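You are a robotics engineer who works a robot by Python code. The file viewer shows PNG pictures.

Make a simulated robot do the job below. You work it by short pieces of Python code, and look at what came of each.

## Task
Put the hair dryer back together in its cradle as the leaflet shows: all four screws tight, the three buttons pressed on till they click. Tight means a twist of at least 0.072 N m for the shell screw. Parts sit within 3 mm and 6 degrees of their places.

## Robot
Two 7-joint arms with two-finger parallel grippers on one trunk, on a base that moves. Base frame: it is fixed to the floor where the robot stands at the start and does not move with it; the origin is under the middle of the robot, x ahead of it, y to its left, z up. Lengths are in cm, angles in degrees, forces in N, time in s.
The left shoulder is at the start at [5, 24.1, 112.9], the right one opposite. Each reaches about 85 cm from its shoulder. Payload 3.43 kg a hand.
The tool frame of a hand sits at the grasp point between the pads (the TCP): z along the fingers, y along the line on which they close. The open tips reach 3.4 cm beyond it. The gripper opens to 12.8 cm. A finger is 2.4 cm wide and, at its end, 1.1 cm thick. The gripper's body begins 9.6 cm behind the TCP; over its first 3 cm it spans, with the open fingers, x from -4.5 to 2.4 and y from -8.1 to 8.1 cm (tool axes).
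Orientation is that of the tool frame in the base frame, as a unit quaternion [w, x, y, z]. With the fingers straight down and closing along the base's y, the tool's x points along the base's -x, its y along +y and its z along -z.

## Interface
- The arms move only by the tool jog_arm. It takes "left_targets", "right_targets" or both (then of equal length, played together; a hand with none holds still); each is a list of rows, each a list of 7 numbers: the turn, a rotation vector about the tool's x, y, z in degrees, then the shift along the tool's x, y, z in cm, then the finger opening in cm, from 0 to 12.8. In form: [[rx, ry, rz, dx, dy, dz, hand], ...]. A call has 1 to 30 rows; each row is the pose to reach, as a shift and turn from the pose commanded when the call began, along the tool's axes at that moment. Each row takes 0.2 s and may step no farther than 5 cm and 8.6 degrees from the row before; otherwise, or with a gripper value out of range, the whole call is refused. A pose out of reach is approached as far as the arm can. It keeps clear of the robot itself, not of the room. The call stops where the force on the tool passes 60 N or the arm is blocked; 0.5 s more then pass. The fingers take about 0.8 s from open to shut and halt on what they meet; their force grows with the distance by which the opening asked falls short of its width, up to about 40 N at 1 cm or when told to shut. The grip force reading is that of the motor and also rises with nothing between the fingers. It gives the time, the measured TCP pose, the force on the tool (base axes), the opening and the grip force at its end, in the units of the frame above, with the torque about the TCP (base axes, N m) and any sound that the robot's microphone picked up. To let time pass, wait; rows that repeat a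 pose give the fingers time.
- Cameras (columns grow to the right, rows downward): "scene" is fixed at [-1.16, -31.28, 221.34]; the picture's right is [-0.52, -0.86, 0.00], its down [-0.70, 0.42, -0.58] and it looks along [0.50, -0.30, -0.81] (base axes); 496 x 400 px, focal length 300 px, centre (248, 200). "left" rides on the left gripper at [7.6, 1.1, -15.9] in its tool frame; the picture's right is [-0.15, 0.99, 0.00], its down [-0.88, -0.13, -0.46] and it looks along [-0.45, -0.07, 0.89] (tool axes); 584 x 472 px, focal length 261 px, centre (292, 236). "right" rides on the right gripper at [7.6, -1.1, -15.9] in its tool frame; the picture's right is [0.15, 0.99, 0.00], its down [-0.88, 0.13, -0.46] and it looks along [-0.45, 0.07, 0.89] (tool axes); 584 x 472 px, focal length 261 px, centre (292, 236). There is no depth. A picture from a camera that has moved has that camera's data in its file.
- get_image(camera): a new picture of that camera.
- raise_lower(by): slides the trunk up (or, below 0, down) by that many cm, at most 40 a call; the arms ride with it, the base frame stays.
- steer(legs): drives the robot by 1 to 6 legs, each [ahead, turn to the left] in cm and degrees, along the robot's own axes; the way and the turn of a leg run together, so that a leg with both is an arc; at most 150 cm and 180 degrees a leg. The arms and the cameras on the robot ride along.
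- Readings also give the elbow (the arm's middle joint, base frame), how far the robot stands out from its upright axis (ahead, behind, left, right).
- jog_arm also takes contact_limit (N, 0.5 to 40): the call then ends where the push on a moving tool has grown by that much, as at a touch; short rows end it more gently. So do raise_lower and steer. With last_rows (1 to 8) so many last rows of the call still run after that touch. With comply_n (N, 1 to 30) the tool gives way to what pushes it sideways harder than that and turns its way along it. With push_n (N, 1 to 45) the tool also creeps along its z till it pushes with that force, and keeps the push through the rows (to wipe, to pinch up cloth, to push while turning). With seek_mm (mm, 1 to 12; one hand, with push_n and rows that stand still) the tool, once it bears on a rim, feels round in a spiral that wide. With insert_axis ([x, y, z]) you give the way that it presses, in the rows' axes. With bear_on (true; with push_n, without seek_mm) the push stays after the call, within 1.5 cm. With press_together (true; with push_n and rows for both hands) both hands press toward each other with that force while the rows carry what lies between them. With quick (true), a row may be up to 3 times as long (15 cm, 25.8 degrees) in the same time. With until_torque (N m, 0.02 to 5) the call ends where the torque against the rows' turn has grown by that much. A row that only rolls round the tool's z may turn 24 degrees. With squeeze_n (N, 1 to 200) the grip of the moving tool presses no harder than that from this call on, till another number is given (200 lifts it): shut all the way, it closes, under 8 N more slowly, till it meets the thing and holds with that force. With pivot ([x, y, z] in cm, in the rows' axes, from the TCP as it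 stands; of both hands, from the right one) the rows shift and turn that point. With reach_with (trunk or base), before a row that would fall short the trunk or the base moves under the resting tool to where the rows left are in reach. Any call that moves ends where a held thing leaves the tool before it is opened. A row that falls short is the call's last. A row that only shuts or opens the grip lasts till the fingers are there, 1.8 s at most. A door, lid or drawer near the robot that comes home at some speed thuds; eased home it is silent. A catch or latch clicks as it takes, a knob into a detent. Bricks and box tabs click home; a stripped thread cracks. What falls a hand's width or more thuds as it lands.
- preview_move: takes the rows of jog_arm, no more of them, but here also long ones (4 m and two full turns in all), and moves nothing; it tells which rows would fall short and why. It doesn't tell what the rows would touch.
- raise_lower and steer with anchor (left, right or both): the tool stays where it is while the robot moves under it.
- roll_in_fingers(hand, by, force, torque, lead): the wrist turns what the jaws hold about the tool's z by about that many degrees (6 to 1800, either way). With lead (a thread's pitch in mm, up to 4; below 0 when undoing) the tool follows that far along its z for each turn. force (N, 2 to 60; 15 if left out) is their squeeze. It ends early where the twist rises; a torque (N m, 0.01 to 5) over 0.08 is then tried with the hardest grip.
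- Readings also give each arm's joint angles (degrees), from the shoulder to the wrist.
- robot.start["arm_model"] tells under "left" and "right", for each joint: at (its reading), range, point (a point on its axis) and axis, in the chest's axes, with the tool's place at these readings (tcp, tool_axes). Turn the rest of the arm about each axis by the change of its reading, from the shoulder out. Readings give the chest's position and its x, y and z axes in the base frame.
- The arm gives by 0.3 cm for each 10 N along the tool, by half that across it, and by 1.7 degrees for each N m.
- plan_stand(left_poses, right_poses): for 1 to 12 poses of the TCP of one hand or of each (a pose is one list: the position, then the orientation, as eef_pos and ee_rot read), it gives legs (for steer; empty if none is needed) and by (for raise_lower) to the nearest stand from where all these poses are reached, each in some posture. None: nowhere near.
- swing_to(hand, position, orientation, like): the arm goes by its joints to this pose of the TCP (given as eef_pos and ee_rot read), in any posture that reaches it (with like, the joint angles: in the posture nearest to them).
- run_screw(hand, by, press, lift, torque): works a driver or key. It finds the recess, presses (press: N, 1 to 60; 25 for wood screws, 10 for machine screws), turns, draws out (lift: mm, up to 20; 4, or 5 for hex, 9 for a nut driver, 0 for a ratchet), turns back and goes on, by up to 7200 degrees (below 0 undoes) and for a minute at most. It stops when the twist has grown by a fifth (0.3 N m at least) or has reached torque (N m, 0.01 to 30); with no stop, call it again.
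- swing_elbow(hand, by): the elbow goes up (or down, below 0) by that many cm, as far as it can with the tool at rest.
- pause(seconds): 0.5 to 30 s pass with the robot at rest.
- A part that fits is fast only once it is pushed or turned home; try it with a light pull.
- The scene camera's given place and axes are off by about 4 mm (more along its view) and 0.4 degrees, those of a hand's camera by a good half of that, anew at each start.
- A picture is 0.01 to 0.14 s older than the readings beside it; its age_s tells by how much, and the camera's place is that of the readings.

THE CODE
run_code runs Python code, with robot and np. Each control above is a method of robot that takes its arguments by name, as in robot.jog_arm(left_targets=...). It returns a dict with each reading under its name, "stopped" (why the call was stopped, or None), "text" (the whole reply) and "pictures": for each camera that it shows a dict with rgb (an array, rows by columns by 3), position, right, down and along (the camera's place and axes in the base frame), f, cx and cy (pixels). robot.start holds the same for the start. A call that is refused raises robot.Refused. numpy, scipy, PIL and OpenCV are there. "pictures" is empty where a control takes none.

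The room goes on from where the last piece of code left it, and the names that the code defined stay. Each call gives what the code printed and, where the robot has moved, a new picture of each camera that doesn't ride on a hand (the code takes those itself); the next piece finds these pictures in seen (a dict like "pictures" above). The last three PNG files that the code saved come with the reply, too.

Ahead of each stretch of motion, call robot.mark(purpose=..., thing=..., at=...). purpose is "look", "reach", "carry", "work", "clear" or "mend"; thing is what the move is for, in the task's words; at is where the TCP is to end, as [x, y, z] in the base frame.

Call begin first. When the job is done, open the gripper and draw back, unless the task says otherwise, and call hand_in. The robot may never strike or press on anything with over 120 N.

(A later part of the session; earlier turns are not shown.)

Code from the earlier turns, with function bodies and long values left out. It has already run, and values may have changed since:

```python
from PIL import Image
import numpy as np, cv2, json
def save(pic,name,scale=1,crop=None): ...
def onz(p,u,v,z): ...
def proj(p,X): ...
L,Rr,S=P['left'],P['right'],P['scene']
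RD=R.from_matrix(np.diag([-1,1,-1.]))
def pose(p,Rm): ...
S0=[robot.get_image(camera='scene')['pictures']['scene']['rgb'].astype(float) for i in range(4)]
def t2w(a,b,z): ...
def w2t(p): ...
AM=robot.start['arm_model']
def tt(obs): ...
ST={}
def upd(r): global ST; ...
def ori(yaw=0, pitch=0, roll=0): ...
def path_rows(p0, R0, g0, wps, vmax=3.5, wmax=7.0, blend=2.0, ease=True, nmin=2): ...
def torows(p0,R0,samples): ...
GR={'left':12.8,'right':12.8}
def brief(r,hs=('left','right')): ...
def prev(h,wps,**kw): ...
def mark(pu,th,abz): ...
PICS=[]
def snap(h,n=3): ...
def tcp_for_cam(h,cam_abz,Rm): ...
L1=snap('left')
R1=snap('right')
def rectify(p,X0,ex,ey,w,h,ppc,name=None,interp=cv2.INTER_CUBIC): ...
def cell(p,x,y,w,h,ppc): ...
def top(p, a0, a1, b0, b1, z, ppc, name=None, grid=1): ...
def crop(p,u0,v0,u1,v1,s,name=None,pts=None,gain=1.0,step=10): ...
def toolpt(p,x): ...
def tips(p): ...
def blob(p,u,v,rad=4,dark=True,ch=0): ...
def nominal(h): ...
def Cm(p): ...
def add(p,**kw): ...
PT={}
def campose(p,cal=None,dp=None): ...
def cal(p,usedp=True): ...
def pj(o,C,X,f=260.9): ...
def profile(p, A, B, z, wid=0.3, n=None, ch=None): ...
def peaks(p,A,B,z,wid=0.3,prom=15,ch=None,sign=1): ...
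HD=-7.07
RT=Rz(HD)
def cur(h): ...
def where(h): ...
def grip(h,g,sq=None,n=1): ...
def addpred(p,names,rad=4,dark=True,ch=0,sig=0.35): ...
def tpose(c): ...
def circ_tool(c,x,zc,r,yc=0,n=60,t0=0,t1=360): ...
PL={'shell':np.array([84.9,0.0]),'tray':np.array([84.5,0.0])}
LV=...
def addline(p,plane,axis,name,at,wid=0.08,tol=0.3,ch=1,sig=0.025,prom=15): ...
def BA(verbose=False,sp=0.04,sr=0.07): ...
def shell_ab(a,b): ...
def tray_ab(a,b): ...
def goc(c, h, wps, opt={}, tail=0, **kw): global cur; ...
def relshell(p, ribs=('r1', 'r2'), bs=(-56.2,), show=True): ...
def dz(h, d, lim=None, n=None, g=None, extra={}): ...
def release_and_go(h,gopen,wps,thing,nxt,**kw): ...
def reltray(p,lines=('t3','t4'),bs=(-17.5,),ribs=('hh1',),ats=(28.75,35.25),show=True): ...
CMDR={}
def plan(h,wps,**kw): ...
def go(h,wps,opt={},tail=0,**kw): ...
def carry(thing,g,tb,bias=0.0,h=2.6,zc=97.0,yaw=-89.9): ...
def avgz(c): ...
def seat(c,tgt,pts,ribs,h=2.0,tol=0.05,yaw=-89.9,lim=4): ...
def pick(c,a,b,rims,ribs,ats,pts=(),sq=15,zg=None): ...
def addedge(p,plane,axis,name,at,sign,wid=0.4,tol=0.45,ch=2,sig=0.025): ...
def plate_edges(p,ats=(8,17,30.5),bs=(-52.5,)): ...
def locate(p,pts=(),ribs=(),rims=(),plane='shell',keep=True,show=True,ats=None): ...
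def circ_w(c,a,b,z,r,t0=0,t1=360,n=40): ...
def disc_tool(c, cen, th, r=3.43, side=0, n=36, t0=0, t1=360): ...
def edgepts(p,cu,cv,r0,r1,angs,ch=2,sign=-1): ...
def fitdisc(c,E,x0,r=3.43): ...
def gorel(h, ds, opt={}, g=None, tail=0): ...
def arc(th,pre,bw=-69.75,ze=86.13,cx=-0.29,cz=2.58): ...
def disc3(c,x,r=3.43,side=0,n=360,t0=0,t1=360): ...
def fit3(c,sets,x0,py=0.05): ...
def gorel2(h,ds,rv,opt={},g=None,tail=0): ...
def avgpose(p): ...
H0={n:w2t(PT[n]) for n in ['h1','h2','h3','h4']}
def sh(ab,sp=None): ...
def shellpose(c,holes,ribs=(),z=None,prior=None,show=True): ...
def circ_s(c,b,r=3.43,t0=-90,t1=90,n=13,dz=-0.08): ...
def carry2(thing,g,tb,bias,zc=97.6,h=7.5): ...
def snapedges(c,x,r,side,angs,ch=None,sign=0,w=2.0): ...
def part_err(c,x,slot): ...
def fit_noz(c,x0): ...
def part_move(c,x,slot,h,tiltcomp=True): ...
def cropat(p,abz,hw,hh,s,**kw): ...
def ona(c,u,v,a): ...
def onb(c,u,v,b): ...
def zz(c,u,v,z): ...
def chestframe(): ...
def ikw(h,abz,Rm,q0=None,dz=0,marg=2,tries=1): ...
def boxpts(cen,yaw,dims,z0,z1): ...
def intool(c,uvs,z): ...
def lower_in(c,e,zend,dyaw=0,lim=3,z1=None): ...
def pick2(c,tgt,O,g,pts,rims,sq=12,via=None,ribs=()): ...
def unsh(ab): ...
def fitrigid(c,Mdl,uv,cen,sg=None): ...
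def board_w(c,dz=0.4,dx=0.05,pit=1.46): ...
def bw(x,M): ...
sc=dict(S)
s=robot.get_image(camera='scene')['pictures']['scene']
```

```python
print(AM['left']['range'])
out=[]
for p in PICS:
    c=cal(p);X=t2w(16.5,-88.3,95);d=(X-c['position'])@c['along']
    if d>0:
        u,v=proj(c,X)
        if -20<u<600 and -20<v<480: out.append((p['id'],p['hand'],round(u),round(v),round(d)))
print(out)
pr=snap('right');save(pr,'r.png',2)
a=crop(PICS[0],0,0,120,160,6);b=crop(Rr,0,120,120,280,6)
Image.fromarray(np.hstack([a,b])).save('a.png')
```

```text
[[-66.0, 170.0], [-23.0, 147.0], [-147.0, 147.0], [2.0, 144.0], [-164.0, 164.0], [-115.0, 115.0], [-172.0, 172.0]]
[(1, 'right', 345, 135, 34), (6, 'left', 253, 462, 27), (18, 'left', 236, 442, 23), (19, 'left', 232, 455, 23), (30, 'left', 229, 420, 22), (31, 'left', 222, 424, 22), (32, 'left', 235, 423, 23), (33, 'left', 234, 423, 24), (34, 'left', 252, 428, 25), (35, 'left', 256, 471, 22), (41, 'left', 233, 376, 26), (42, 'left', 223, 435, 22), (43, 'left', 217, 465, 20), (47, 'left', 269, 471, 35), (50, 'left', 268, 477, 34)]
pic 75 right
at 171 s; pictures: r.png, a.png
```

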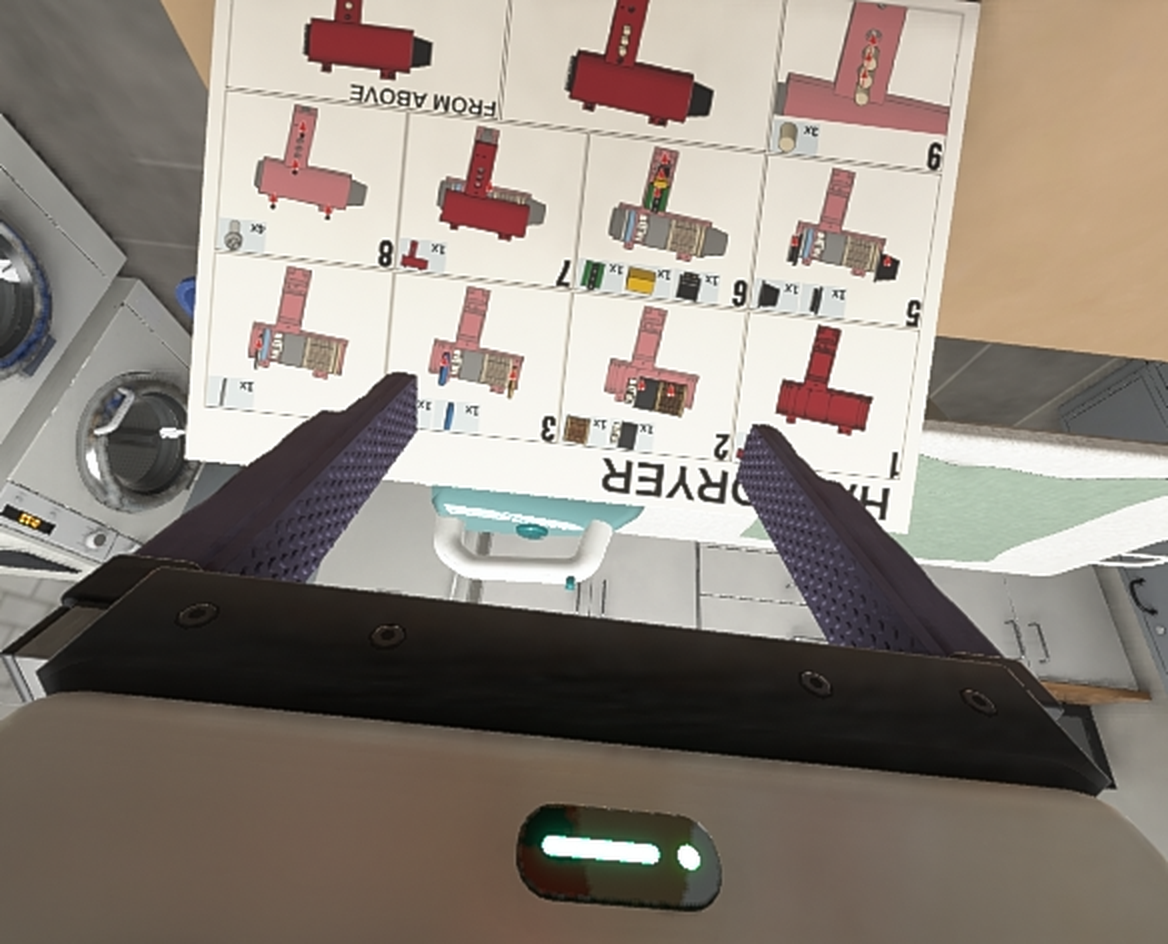

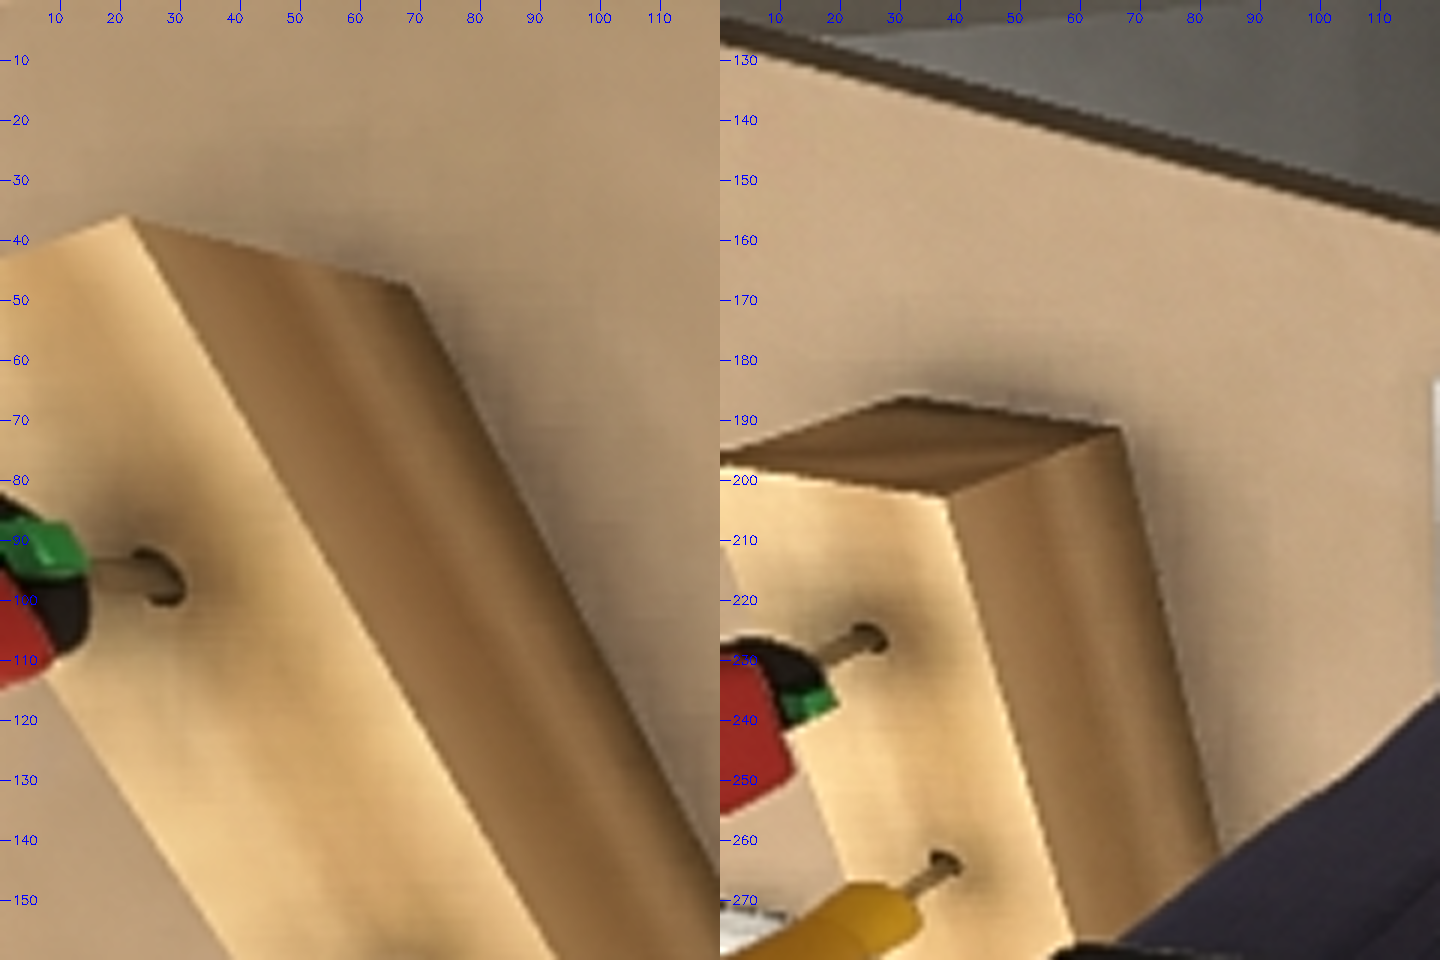

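```python
c0=cal(PICS[0]);c1=cal(PICS[1]);Rr.setdefault('hand','right');Rr.setdefault('id',None);cr=cal(Rr)
print('hole',tt([(c0,26.5,96),(cr,24.8,226.3)]))
print('block corner top',tt([(c0,21,36),(cr,37.7,203),(c1,363,92.5)]),'bottom',tt([(c0,68.5,48),(cr,66.5,191.5)]))
print('green',tt([(c0,10,91),(cr,16,236)]))
print('top',[ (z,zz(c1,355.3,140.6,z)) for z in (100,101,102,103)])
for ps in ([pose(t2w(51,-22.5,83.7),ori(0)),pose(t2w(24.6,-61,88.5),ori(89.2))],[pose(t2w(51,-22.5,83.7),ori(0))],[pose(t2w(51,-22.5,83.7),ori(0)),pose(t2w(51,-22.5,95),ori(0))]):
    print(robot.plan_stand(left_poses=ps)['text'])
crop(PICS[1],290,70,410,230,6,'a.png')
crop(s,250,180,310,250,14,'b.png') is None
```

```text
hole (array([ 16.39, -88.18,  87.37]), [(-1.0, 0.0), (0.7, -0.0)])
block corner top (array([ 10.87, -85.52,  87.08]), [(-0.1, 0.8), (-0.1, -0.5), (0.4, 0.2)]) bottom (array([ 10.91, -85.42,  80.37]), [(-0.6, -0.0), (0.4, 0.0)])
green (array([ 16.17, -86.56,  90.9 ]), [(-1.4, 0.0), (0.9, -0.1)])
top [(100, array([ 16.58, -87.99, 100.  ])), (101, array([ 16.5 , -88.23, 101.  ])), (102, array([ 16.42, -88.48, 102.  ])), (103, array([ 16.34, -88.72, 103.  ]))]
legs: [[0.0, -15.0]]
by: -10.0
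legs: [[0.0, -90.0], [-15.0, 0.0]]
by: -20.0
legs: [[0.0, -90.0], [-22.5, 0.0]]
by: -20.0
at 171 s; pictures: scene, a.png, b.png
```

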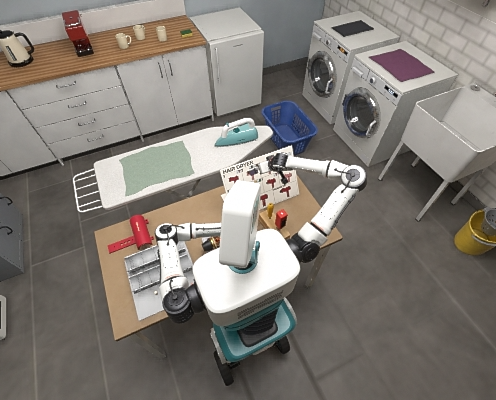

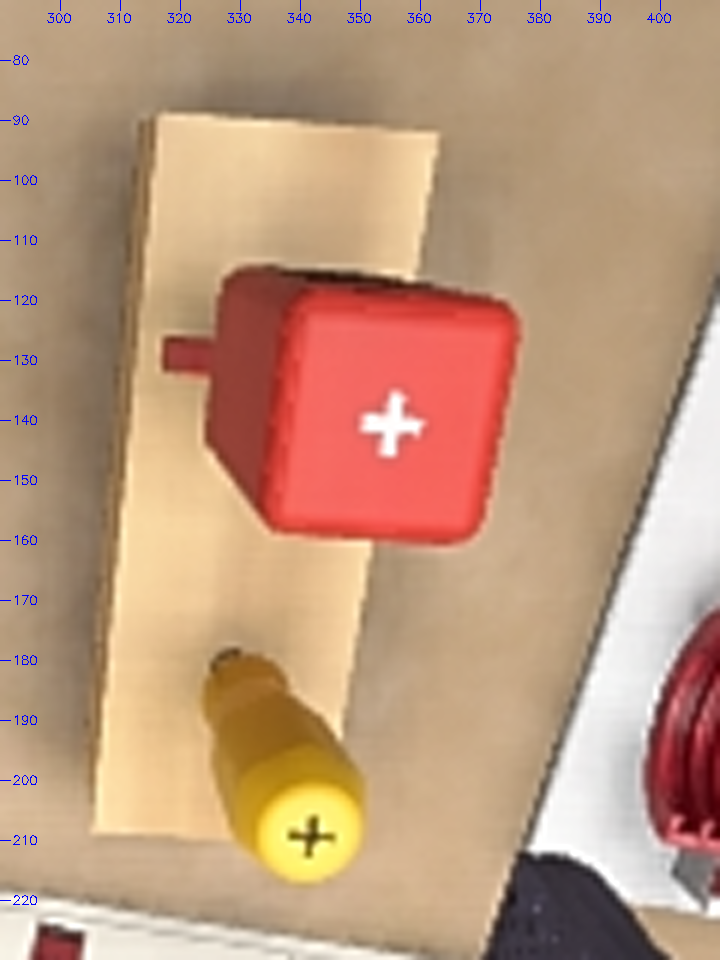

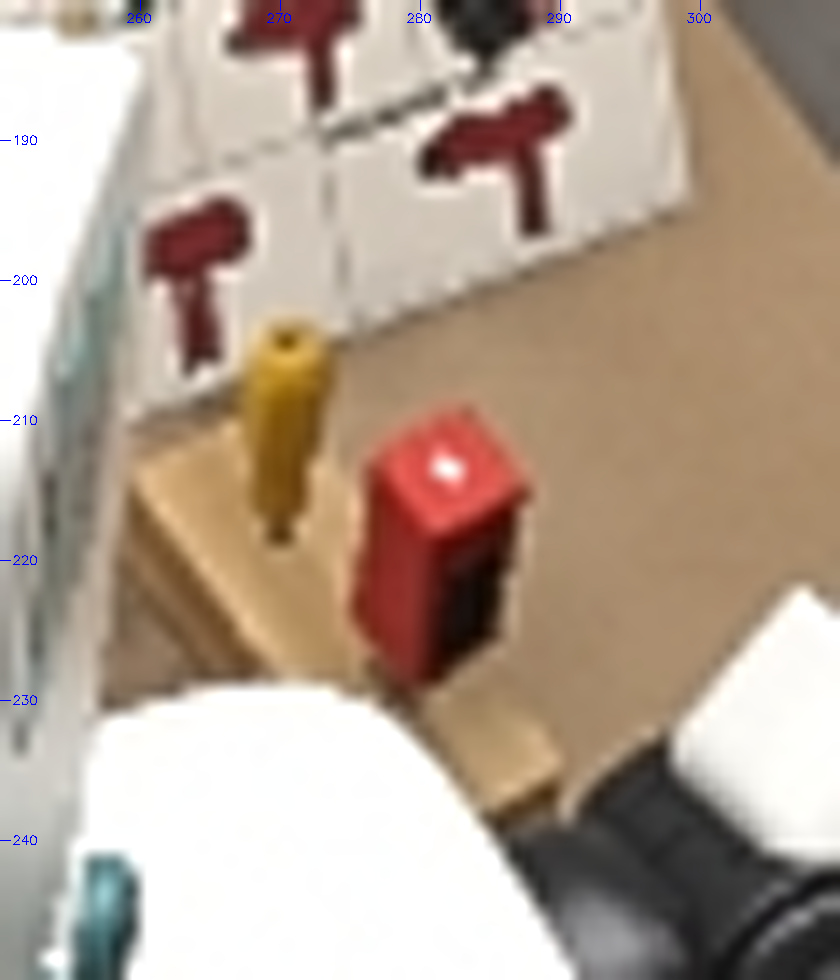

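```python
def stand():
    x,y,h=ST['robot x, y, heading'];t=w2t([x,y,0]);return np.array([t[0],t[1],h-HD])
print(stand(),HD)
def equiv(abz,yaw,st):
    s0=stand();d=np.array(abz[:2])-st[:2];th=np.radians(s0[2]-st[2]);d=np.array([d[0]*np.cos(th)-d[1]*np.sin(th),d[0]*np.sin(th)+d[1]*np.cos(th)])
    return (s0[0]+d[0],s0[1]+d[1],abz[2]),yaw+s0[2]-st[2]
def pv(seq,h='left'):
    p0,R0=cur(h);rows=[]
    for abz,yaw,st in seq:
        x,y=equiv(abz,yaw,np.array(st,float)) if st is not None else (abz,yaw)
        rows.append([*map(float,(R0.inv()*ori(y)).as_rotvec(degrees=True)),*map(float,R0.inv().apply(t2w(*x)-p0)),8.0])
    r=robot.preview_move(**{h+'_targets':rows});print(r['text']);return r
sA=stand();sB=np.r_[sA[:2],-20]
r=pv([((12.2,-65.3,96),-179,None),((30,-40,97),-90,None),((51,-22.5,92),0,sB),((51,-22.5,83.7),0,sB),((51,-22.5,95),0,sB),((38,-42,96),45,sB),((24.6,-61,96),89,sB),((24.6,-61,88.5),89,sB)])
print(r.keys())
for st in [(-34.4,-56.9,-45),(-27,-65,-20),(-30,-62,-30)]:
    print(st);pv([((12.2,-65.3,96),-179,None),((30,-40,97),-90,None),((51,-22.5,92),0,sB),((51,-22.5,83.7),0,sB),((51,-22.5,95),0,sB),((38,-42,96),45,sB),((24.6,-61,96),89,st),((24.6,-61,88.5),89,st)])
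```

```text
[-15.69 -57.29   1.17] -7.07
left hand would fall short: row 3, 4, 5, 6, 7 (row 3: joint 7 at its end (1 is at the shoulder); short by 21.3 cm and 133.0 degrees; another posture of the arm reaches the last pose; with reach_with the robot looks for a place from which the rows are in reach)
dict_keys(['stopped', 'text', 'left hand would fall short', 'pictures'])
(-34.4, -56.9, -45)
left hand would fall short: row 3, 4, 5, 6, 7, 8 (row 3: joint 7 at its end (1 is at the shoulder); short by 21.3 cm and 133.0 degrees; another posture of the arm reaches the last pose; with reach_with the robot looks for a place from which the rows are in reach)
(-27, -65, -20)
left hand would fall short: row 3, 4, 5, 6, 7, 8 (row 3: joint 7 at its end (1 is at the shoulder); short by 21.3 cm and 133.0 degrees; another posture of the arm reaches the last pose; with reach_with the robot looks for a place from which the rows are in reach)
(-30, -62, -30)
left hand would fall short: row 3, 4, 5, 6, 7, 8 (row 3: joint 7 at its end (1 is at the shoulder); short by 21.3 cm and 133.0 degrees; another posture of the arm reaches the last pose; with reach_with the robot looks for a place from which the rows are in reach)
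at 171 s; pictures: scene
```

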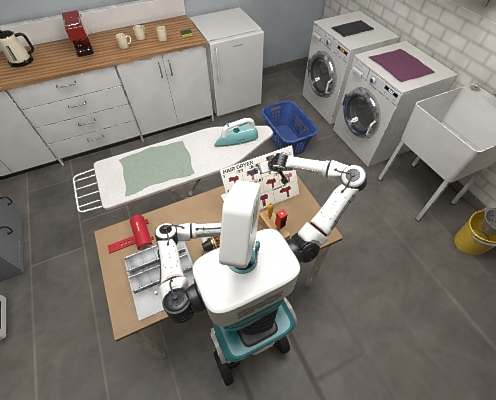

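```python
def pv(seq,h='left',y0=None):
    p0,R0=cur(h);rows=[]
    e=(RT.inv()*R0*RD.inv()).as_euler('ZYX',degrees=True)[0]
    if y0 is not None: e=y0+((e-y0+180)%360-180)
    for abz,yaw,st in seq:
        x,y=equiv(abz,yaw,np.array(st,float)) if st is not None else (abz,yaw)
        rows.append([0,0,float(e-y),*map(float,R0.inv().apply(t2w(*x)-p0)),8.0])
    r=robot.preview_move(**{h+'_targets':rows});print(r['text']);return r
for sB in (np.r_[sA[:2],-20],np.r_[sA[:2],-16]):
  for st in [sB,sA,(-34.4,-56.9,-45),(-27,-65,-20),(-30,-62,-30)]:
    print(sB,st);pv([((12.2,-65.3,96),-179,None),((30,-40,97),-90,None),((51,-22.5,92),0,sB),((51,-22.5,83.7),0,sB),((51,-22.5,95),0,sB),((38,-42,96),45,sB),((24.6,-61,96),89,st),((24.6,-61,88.5),89,st)],y0=-180)
```

```text
[-15.69 -57.29 -20.  ] [-15.69 -57.29 -20.  ]
left hand would fall short: row 8 (row 8: joint 3, 7 at its end (1 is at the shoulder); short by 4.7 cm and 0.0 degrees; another posture of the arm reaches the last pose; with reach_with the robot looks for a place from which the rows are in reach)
[-15.69 -57.29 -20.  ] [-15.69 -57.29   1.17]
every row is in reach
[-15.69 -57.29 -20.  ] (-34.4, -56.9, -45)
every row is in reach
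[-15.69 -57.29 -20.  ] (-27, -65, -20)
every row is in reach
[-15.69 -57.29 -20.  ] (-30, -62, -30)
every row is in reach
[-15.69 -57.29 -16.  ] [-15.69 -57.29 -16.  ]
every row is in reach
[-15.69 -57.29 -16.  ] [-15.69 -57.29   1.17]
every row is in reach
[-15.69 -57.29 -16.  ] (-34.4, -56.9, -45)
every row is in reach
[-15.69 -57.29 -16.  ] (-27, -65, -20)
every row is in reach
[-15.69 -57.29 -16.  ] (-30, -62, -30)
every row is in reach
at 171 s; pictures: scene
```

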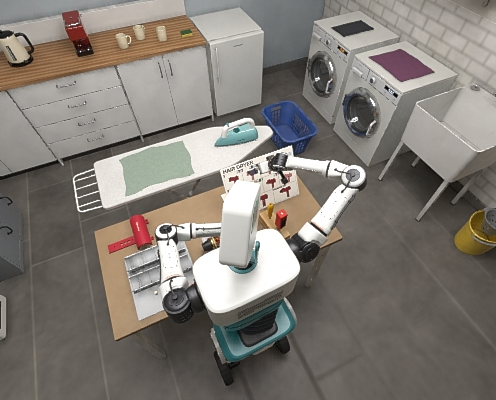

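```python
sB=np.r_[sA[:2],-17]
def shoulder(st): h=np.radians(st[2]);return np.round(np.array(st[:2])+[5*np.cos(h)-24.1*np.sin(h),5*np.sin(h)+24.1*np.cos(h)],1)
for st in [(-35.5,-58,-45),(-33,-60,-35),(-34,-61,-38),(-29,-64,-28)]:
    print(st,shoulder(st))
    seq=[((12.2,-65.3,96),-179,None),((30,-40,97),-90,None),((51,-22.5,92),0,sB),((51,-22.5,83.7),0,sB),((51,-22.5,95),0,sB),((24.6,-61,98),89,st),((24.6,-61,88.5),93,st),((24.6,-61,108),60,st),
     ((16.4,-88.2,110),-90,st),((16.4,-88.2,96),-90,st),((16.4,-88.2,106),-90,st),((6.8,-38.8,106),-90,st),((6.8,-38.8,97),-90,st),((6.8,-28.3,97),-90,st),((29.3,-68.8,106),-90,st),((29.3,-68.8,100),-90,st),((6.8,-35,100),-90,st),((10.3,-65.6,100),-90,st),((13,-22,85.5),-90,st),((17.8,-65.6,89),-90,st)]
    pv(seq,y0=-180)
    for abz,y in (((24.6,-61,88.5),89),((16.4,-88.2,96),-90),((6.8,-38.8,98),-90)):
        x,yy=equiv(abz,y,np.array(st,float));print(ikw('left',x,ori(yy),q0=[79.6,30,-98.7,90,77.7,-84.8,np.clip(y+70,-160,160)]))
```

```text
(-35.5, -58, -45) [-14.9 -44.5]
Traceback (most recent call last):
  File "code110", line 7, in <module>
    pv(seq,y0=-180)
    ~~^^^^^^^^^^^^^
  File "code109", line 8, in pv
    r=robot.preview_move(**{h+'_targets':rows});print(r['text']);return r
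Refused: row 19 goes too far
at 171 s; pictures: scene
```

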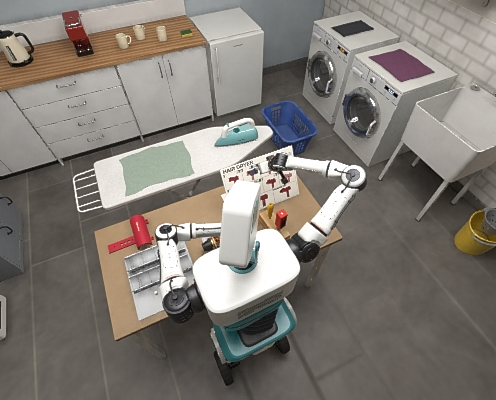

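```python
for st in [(-35.5,-58,-45),(-33,-60,-35),(-34,-61,-38),(-29,-64,-28)]:
    print(st,shoulder(st))
    seq=[((12.2,-65.3,96),-179,None),((24.6,-61,98),89,st),((24.6,-61,88.5),93,st),((24.6,-61,108),60,st),
     ((16.4,-88.2,110),-90,st),((16.4,-88.2,96),-90,st),((16.4,-88.2,106),-90,st),((6.8,-38.8,106),-90,st),((6.8,-38.8,97),-90,st),((6.8,-28.3,97),-90,st),((29.3,-68.8,106),-90,st),((29.3,-68.8,100),-90,st),((6.8,-35,100),-90,st),((13,-22,85.5),-90,st)]
    pv(seq,y0=-180)
    for abz,y in (((24.6,-61,88.5),89),((16.4,-88.2,96),-90),((6.8,-38.8,98),-90)):
        x,yy=equiv(abz,y,np.array(st,float));print(ikw('left',x,ori(yy),q0=[79.6,30,-98.7,90,77.7,-84.8,np.clip(y+70,-160,160)]))
```

```text
(-35.5, -58, -45) [-14.9 -44.5]
every row is in reach
[(0.0, [81.0, 69.0, -94.0, 96.0, 85.0, -77.0, 162.0])]
[(0.0, [88.0, 22.0, -89.0, 65.0, 88.0, -90.0, -3.0])]
[(0.75, [82.0, 129.0, -84.0, 142.0, 94.0, -86.0, -32.0])]
(-33, -60, -35) [-15.1 -43.1]
left hand would fall short: row 9 (row 9: joint 4 at its end (1 is at the shoulder); short by 2.2 cm and 0.0 degrees; another posture of the arm reaches the last pose; with reach_with the robot looks for a place from which the rows are in reach)
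[(0.0, [81.0, 57.0, -94.0, 95.0, 84.0, -79.0, 162.0])]
[(0.0, [88.0, 9.0, -88.0, 60.0, 87.0, -90.0, -4.0])]
[(0.88, [76.0, 116.0, -78.0, 142.0, 95.0, -85.0, -29.0])]
(-34, -61, -38) [-15.2 -45.1]
every row is in reach
[(0.0, [81.0, 63.0, -94.0, 96.0, 84.0, -78.0, 161.0])]
[(0.0, [88.0, 17.0, -89.0, 66.0, 88.0, -90.0, -3.0])]
[(0.47, [84.0, 123.0, -85.0, 142.0, 93.0, -88.0, -33.0])]
(-29, -64, -28) [-13.3 -45.1]
left hand would fall short: row 9, 10 (row 9: joint 4 at its end (1 is at the shoulder); short by 8.0 cm and 0.0 degrees; another posture of the arm reaches the last pose; with reach_with the robot looks for a place from which the rows are in reach)
[(0.0, [81.0, 55.0, -94.0, 101.0, 83.0, -80.0, 164.0])]
[(0.0, [87.0, 7.0, -88.0, 70.0, 87.0, -90.0, 1.0])]
[(1.7, [54.0, 119.0, -62.0, 142.0, 100.0, -75.0, -37.0])]
at 171 s; pictures: scene
```

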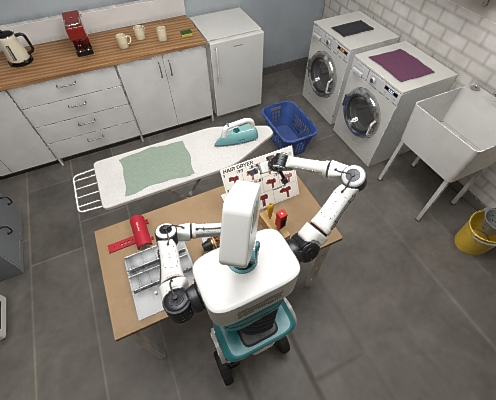

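```python
for hd in (-11,-13,-15,-17):
    sB=np.r_[sA[:2],hd];print(hd,shoulder(sB),np.hypot(*(shoulder(sB)-[51.3,-22.5])))
    pv([((12.2,-65.3,96),-179,None),((44,-22.5,96),0,None),((44,-22.5,96),0,sB),((51.3,-22.5,88),0,sB),((51.3,-22.5,83.7),0,sB),((51.3,-22.5,90),0,sB),((45,-30,97),20,sB),((24.6,-61,97),92,sB),((24.6,-61,88.5),92,sB)],y0=-180)
    x,yy=equiv((51.3,-22.5,83.7),0,sB);print(ikw('left',x,ori(yy),q0=[79.6,30,-98.7,40,77.7,-84.8,20]))
    x,yy=equiv((24.6,-61,88.5),89.2,sB);print(ikw('left',x,ori(yy),q0=[79.6,10,-98.7,100,77.7,-84.8,160],marg=6,tries=5))
```

```text
-11 [ -6.2 -34.6] 58.75933968315165
every row is in reach
[(0.0, [75.0, 36.0, -87.0, 27.0, 90.0, -76.0, 2.0])]
[(1.39, [50.0, 16.0, -59.0, 102.0, 54.0, -109.0, 166.0]), (0.0, [119.0, -0.0, -141.0, 102.0, -60.0, 40.0, -6.0]), (0.0, [53.0, 16.0, -64.0, 102.0, -124.0, 109.0, -8.0]), (15.3, [78.0, -17.0, 141.0, 8.0, -130.0, -102.0, 112.0]), (11.44, [-60.0, 141.0, 44.0, 123.0, 102.0, -37.0, 166.0])]
-13 [ -5.4 -34.9] 58.04007236384186
every row is in reach
[(0.0, [75.0, 41.0, -88.0, 33.0, 90.0, -76.0, 5.0])]
[(1.71, [48.0, 18.0, -58.0, 104.0, 54.0, -109.0, 166.0]), (0.0, [119.0, 3.0, -141.0, 104.0, -63.0, 40.0, -3.0]), (0.0, [52.0, 18.0, -63.0, 104.0, -123.0, 109.0, -6.0]), (15.25, [78.0, -17.0, 141.0, 8.0, -132.0, -103.0, 114.0]), (10.57, [-60.0, 141.0, 43.0, 122.0, 103.0, -38.0, 166.0])]
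-15 [ -4.6 -35.3] 57.346752305601406
left hand would fall short: row 9 (row 9: joint 3, 7 at its end (1 is at the shoulder); short by 1.0 cm and 0.0 degrees; another posture of the arm reaches the last pose; with reach_with the robot looks for a place from which the rows are in reach)
[(0.0, [74.0, 46.0, -88.0, 38.0, 91.0, -75.0, 7.0])]
[(2.01, [46.0, 21.0, -56.0, 106.0, 54.0, -109.0, 166.0]), (0.0, [118.0, 6.0, -141.0, 106.0, -65.0, 40.0, -0.0]), (0.0, [52.0, 21.0, -62.0, 106.0, -123.0, 109.0, -5.0]), (15.28, [78.0, -17.0, 141.0, 8.0, -134.0, -104.0, 116.0]), (9.72, [-60.0, 141.0, 42.0, 121.0, 105.0, -39.0, 166.0])]
-17 [ -3.9 -35.7] 56.75632123385024
left hand would fall short: row 9 (row 9: joint 3, 7 at its end (1 is at the shoulder); short by 3.0 cm and 0.0 degrees; another posture of the arm reaches the last pose; with reach_with the robot looks for a place from which the rows are in reach)
[(0.0, [74.0, 50.0, -89.0, 43.0, 91.0, -75.0, 9.0])]
[(2.3, [44.0, 23.0, -54.0, 108.0, 54.0, -109.0, 166.0]), (0.0, [118.0, 9.0, -141.0, 108.0, -68.0, 41.0, 2.0]), (0.0, [51.0, 23.0, -62.0, 108.0, -122.0, 109.0, -3.0]), (15.4, [78.0, -17.0, 141.0, 8.0, -136.0, -104.0, 118.0]), (8.9, [-60.0, 141.0, 41.0, 121.0, 106.0, -39.0, 166.0])]
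at 171 s; pictures: scene
```

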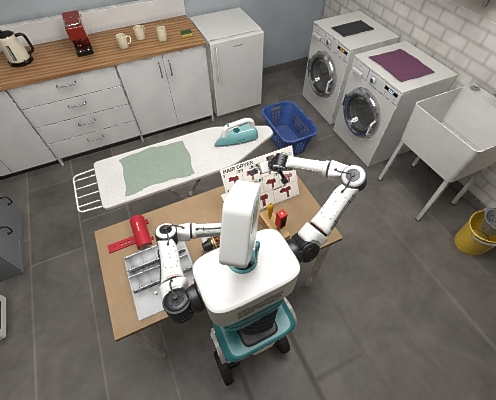

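```python
mark('reach','upper shell',(51,-22.5,83.7))
t,_=cur('left');t=w2t(t)
wps=[((t[0],t[1],92.5),None,0.3),((15,-61,97),ori(-160),2.0),((28,-43,98),ori(-85),6.5),((44,-22.5,96),ori(0),9.8)]
prev('left',wps,wmax=8.0,blend=1.5)
r=go('left',wps,wmax=8.0,blend=1.5)
p=snap('left');save(p,'l.png',2)
```

```text
26 every row is in reach
t=176.8 stopped=None chestz=120.74 left joints allow a turn about the tool's z of: [180.0, -150.0]
left: abz=[ 44.07 -22.87  96.07] ypr=[-0.27 -0.24  0.21] F=[-0.6  -0.07  0.9 ] T=[ 0.01 -0.02  0.03] gap=10.11 gf=0.1 q=[86.8, 35.2, -84.9, 53.3, 85.8, -91.2, 16.3]
pic 76 left
at 177 s; pictures: scene, l.png
```

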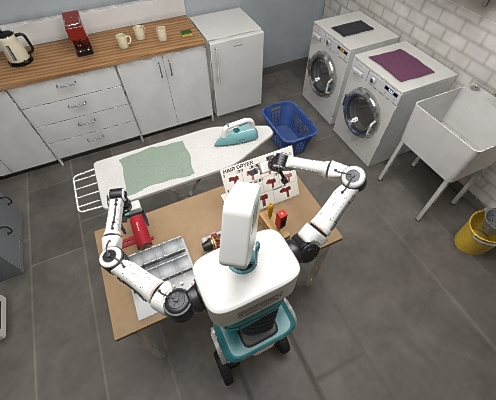

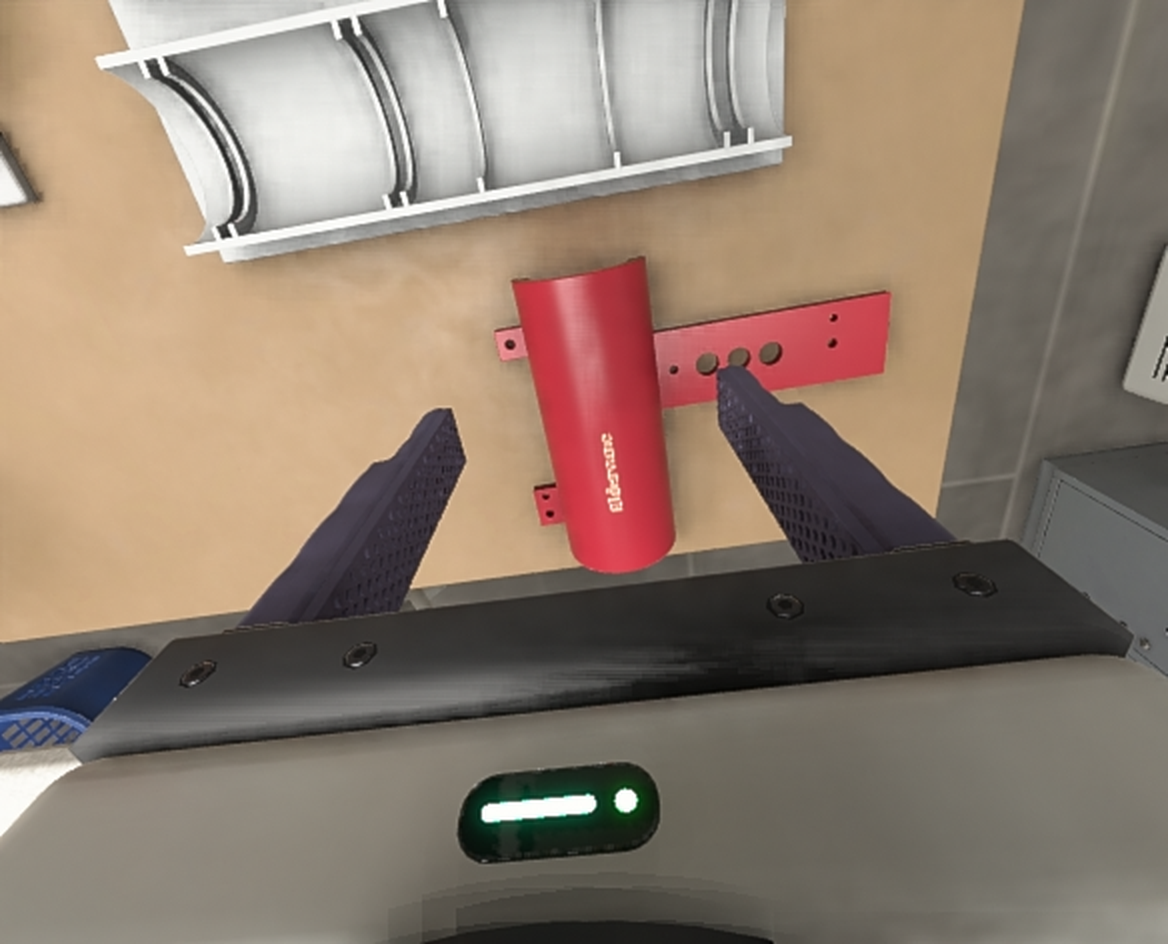

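```python
c76=locate(p,['uh1','ulug'],(),[('t3',-20),('t4',-20),('t4',-28),('t3',-28),('t4',-33)],'tray')
UP={}
for n,(u,v,rad) in dict(h3=(255,172.3,4),h1=(336.7,185,3.5),b1=(353.5,181.5,7),b3=(385,176.5,7),h2=(416,171.5,3.5),p2=(416.5,158.7,3.5),p1=(273,248.3,3),h4=(275,256.7,3)).items():
    uu,vv=blob(p,u,v,rad);UP[n]=[(c76,uu,vv)];print(n,round(uu,1),round(vv,1),zz(c76,uu,vv,80.73))
top(c76,38,61,-30,-3,80.73,40,'a.png',2)
r=upd(robot.steer(legs=[[0,-15]],anchor='left'));CMDR.clear();brief(r);print(stand())
p=snap('left')
```

```text
miss 76 t3 -20
pic 76 tcp [ 44.07 -22.9   96.08] [-0.28 -0.24  0.19] dp [0.01 0.04 0.02 0.03 0.03 0.02] res [-0.1, -0.2, 0.2, -0.1, -0.6, -0.4, 2.7, -0.7]
h3 255.1 172.4 [ 43.39 -27.3   80.73]
h1 337.0 185.1 [ 46.46 -17.76  80.73]
b1 354.3 183.3 [ 46.56 -15.66  80.73]
b3 385.6 177.2 [ 46.39 -11.91  80.73]
h2 416.4 171.8 [46.31 -8.28 80.73]
p2 417.0 159.1 [44.81 -8.29 80.73]
p1 272.9 248.5 [ 53.99 -27.16  80.73]
h4 275.0 257.0 [ 55.38 -27.13  80.73]
t=180.1 stopped=None chestz=121.05 
left: abz=[ 44.34 -23.22  96.1 ] ypr=[-0.61 -0.48  0.31] F=[-0.3  -0.04  0.7 ] T=[-0.01  0.05  0.  ] gap=9.8 gf=0.1 q=[84.9, 64.1, -84.8, 74.8, 87.6, -90.4, 23.9]
right: abz=[  27.82 -103.46  110.7 ] ypr=[-18.15  36.13   0.21] F=[ 1.53 -0.11 -0.1 ] T=[0.02 0.   0.  ] gap=12.84 gf=0.1 q=[-26.4, 124.5, 27.3, 114.0, -92.7, 49.9, -125.1]
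[-15.63 -57.44 -13.73]
pic 77 left
at 180 s; pictures: scene, a.png
```

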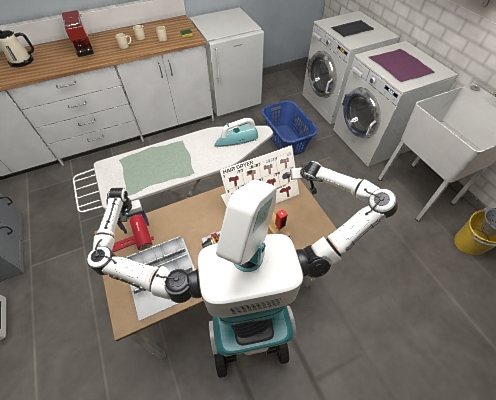

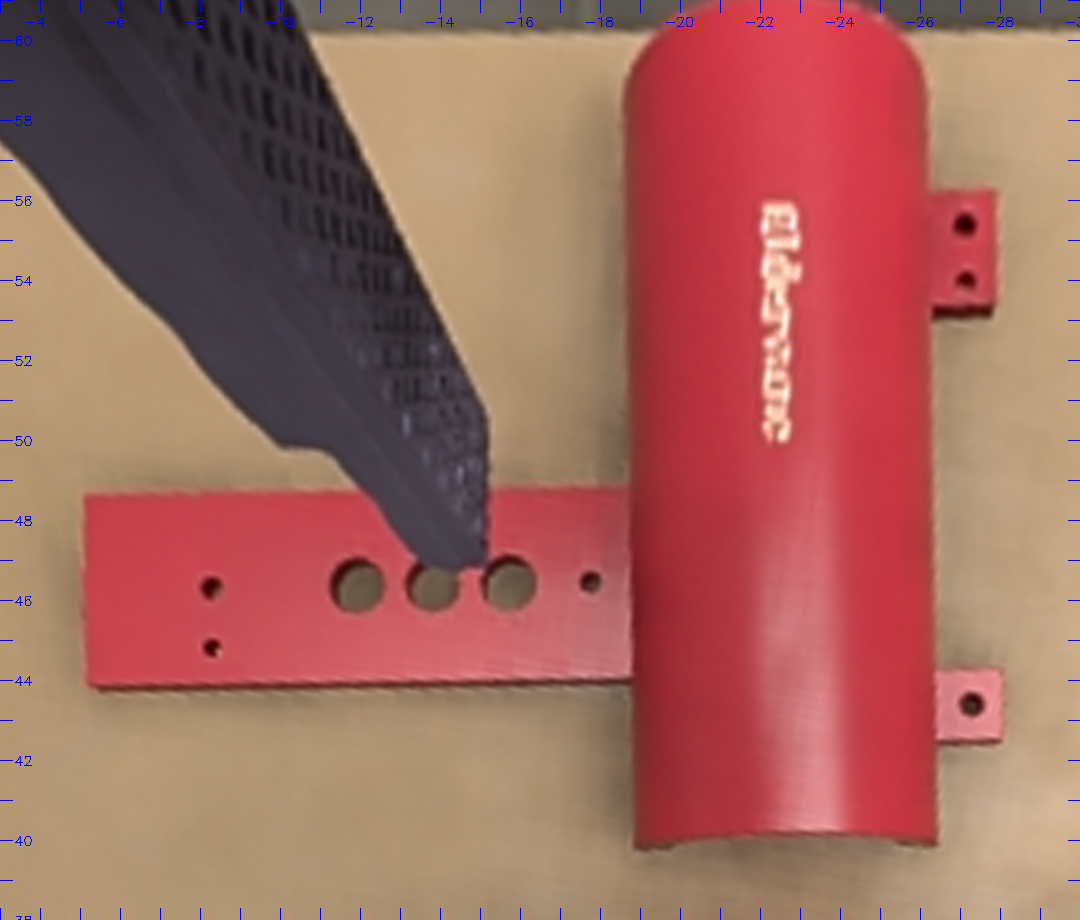

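```python
for n,k in (('uh2','h2'),('up2','p2'),('up1','p1'),('uh4','h4')):
    PT[n]=onz(*UP[k][0],80.73)
UH=['uh1','ulug','uh2','up2','uh4','up1']
c=locate(p,UH,(),[('t3',-28),('t4',-20),('t4',-28),('t4',-33)],'tray')
r=goc(c,'left',[((51.05,-22.44,89.5),ori(0.85),9.6),((51.05,-22.44,84.6),ori(0.85),9.6)],vmax=2.5,blend=2.0,tail=1)
p=snap('left');save(p,'l.png',2)
c=locate(p,['uh1','ulug','uh2','up2'],(),[('t4',-20),('t4',-28),('t4',-24)],'tray')
```

```text
miss up1
dropped [] ['t3']
pic 77 tcp [ 44.25 -23.12  96.11] [-0.54 -0.44  0.28] dp [-0.08  0.06 -0.04  0.11  0.12 -0.01] res [-0.2, -0.7, 0.2, -0.6, 0.1, -0.4, 0.5, -0.3, 0.1, -0.2, -0.4, -0.0, -0.1]
t=182.2 stopped=None chestz=121.05 left joints allow a turn about the tool's z of: [180.0, -160.0]
left: abz=[ 51.07 -22.59  84.69] ypr=[0.76 0.11 0.01] F=[-0.06  0.5   0.  ] T=[ 0.   -0.02  0.01] gap=9.61 gf=0.0 q=[73.6, 44.9, -83.5, 38.9, 86.7, -77.6, 8.3]
pic 78 left
miss 78 t4 -20
miss 78 t4 -28
miss 78 t4 -24
pic 78 tcp [ 51.02 -22.58  84.6 ] [ 0.81  0.1  -0.02] dp [ 0.01  0.03  0.05  0.03 -0.02 -0.03] res [-0.3, -0.2, 0.6, 0.1, -0.3, -0.1, 0.3, -0.2]
at 182 s; pictures: scene, l.png
```

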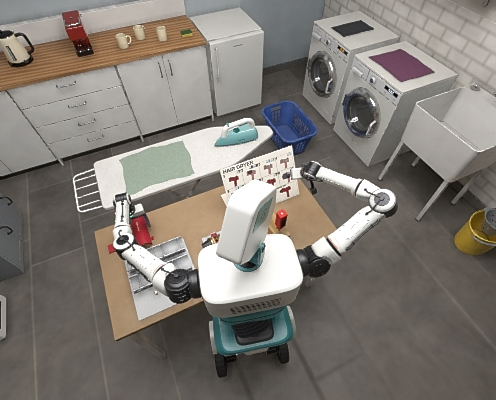

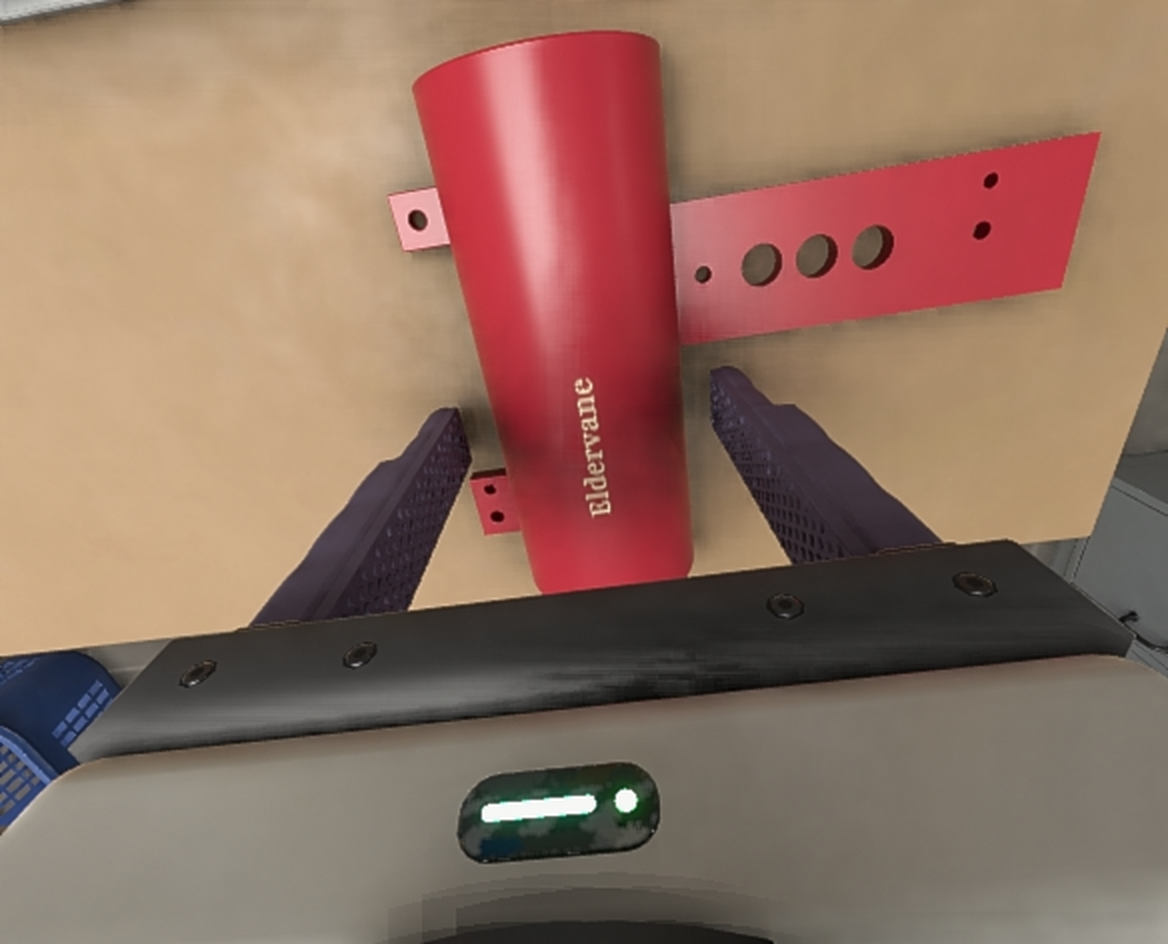

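```python
c78=c
def holes(c,P,names,rad0=0.3):
    out={}
    for n in names:
        X=P[n];u,v=proj(c,X);rad=max(3.0,0.42*261/np.linalg.norm(c['position']-X))
        uu,vv=blob(c,u,v,rad+1.5);uu,vv=blob(c,uu,vv,rad);out[n]=(uu,vv)
    return out
o78=holes(c78,PT,UH);o76=holes(c76,PT,UH)
for n in UH: print(n,zz(c78,*o78[n],80.73),zz(c76,*o76[n],80.73),tt([(c78,*o78[n]),(c76,*o76[n])])[0])
t=tpose(c78)[0]
r=gorel2('left',[(0.01,0.07,-0.3),(0.02,0.12,-0.6),(0.02,0.12,-0.82),(0.02,0.12,83.66-t[2])],(0,0,0),opt=dict(contact_limit=3))
p=snap('left');c=locate(p,['uh1','ulug','uh2','up2'],(),(),'tray')
```

```text
uh1 [ 46.45 -17.76  80.73] [ 46.46 -17.76  80.73] [ 46.45 -17.76  80.76]
ulug [ 43.38 -27.31  80.73] [ 43.39 -27.3   80.73] [ 43.38 -27.29  80.79]
uh2 [46.31 -8.27 80.73] [46.31 -8.28 80.73] [46.31 -8.29 80.75]
up2 [44.81 -8.3  80.73] [44.81 -8.29 80.73] [44.81 -8.29 80.71]
uh4 [ 55.38 -27.13  80.73] [ 55.38 -27.13  80.73] [ 55.36 -27.12  80.76]
up1 [ 53.98 -27.15  80.73] [ 53.18 -27.14  80.73] [ 53.81 -27.24  80.29]
t=183.4 stopped=None chestz=121.05 left joints allow a turn about the tool's z of: [180.0, -160.0]
left: abz=[ 51.17 -22.42  83.83] ypr=[0.76 0.23 0.01] F=[-0.15  0.38 -0.2 ] T=[ 0.01 -0.03  0.  ] gap=9.61 gf=0.0 q=[72.7, 44.3, -83.2, 37.5, 86.8, -76.7, 7.4]
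pic 79 left
pic 79 tcp [ 51.02 -22.42  83.76] [ 0.81  0.2  -0.06] dp [-0.17 -0.02  0.03  0.06 -0.03 -0.01] res [-0.5, -0.3, 0.3, -0.1, -0.2, -0.0, 0.2, -0.3]
at 183 s; pictures: scene
```

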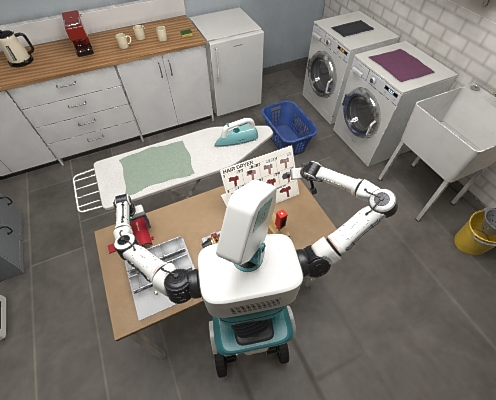

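```python
c79=c
r=upd(robot.jog_arm(left_targets=[[0,0,0,0,0,0.07,8.6],[0,0,0,0,0,0.07,0]],squeeze_n=14));GR['left']=0;brief(r,('left',))
p=snap('left');save(p,'l.png',2);c=locate(p,['uh1','ulug','uh2','up2'],(),(),'tray',keep=False)
```

```text
t=185.6 stopped=None chestz=121.05 left joints allow a turn about the tool's z of: [180.0, -160.0]
left: abz=[ 51.09 -22.43  83.71] ypr=[0.76 0.23 0.01] F=[ 0.14 -0.29 -0.2 ] T=[-0.04  0.01 -0.02] gap=7.59 gf=11.9 q=[72.5, 44.2, -83.2, 37.3, 86.7, -76.6, 7.4]
pic 80 left
pic 80 tcp [ 51.03 -22.49  83.62] [ 0.8   0.21 -0.03] dp [-0.03 -0.11  0.03  0.01 -0.02 -0.1 ] res [-0.7, -0.4, 0.1, -0.6, -0.4, 0.4, 0.3, 0.1]
at 186 s; pictures: scene, l.png
```

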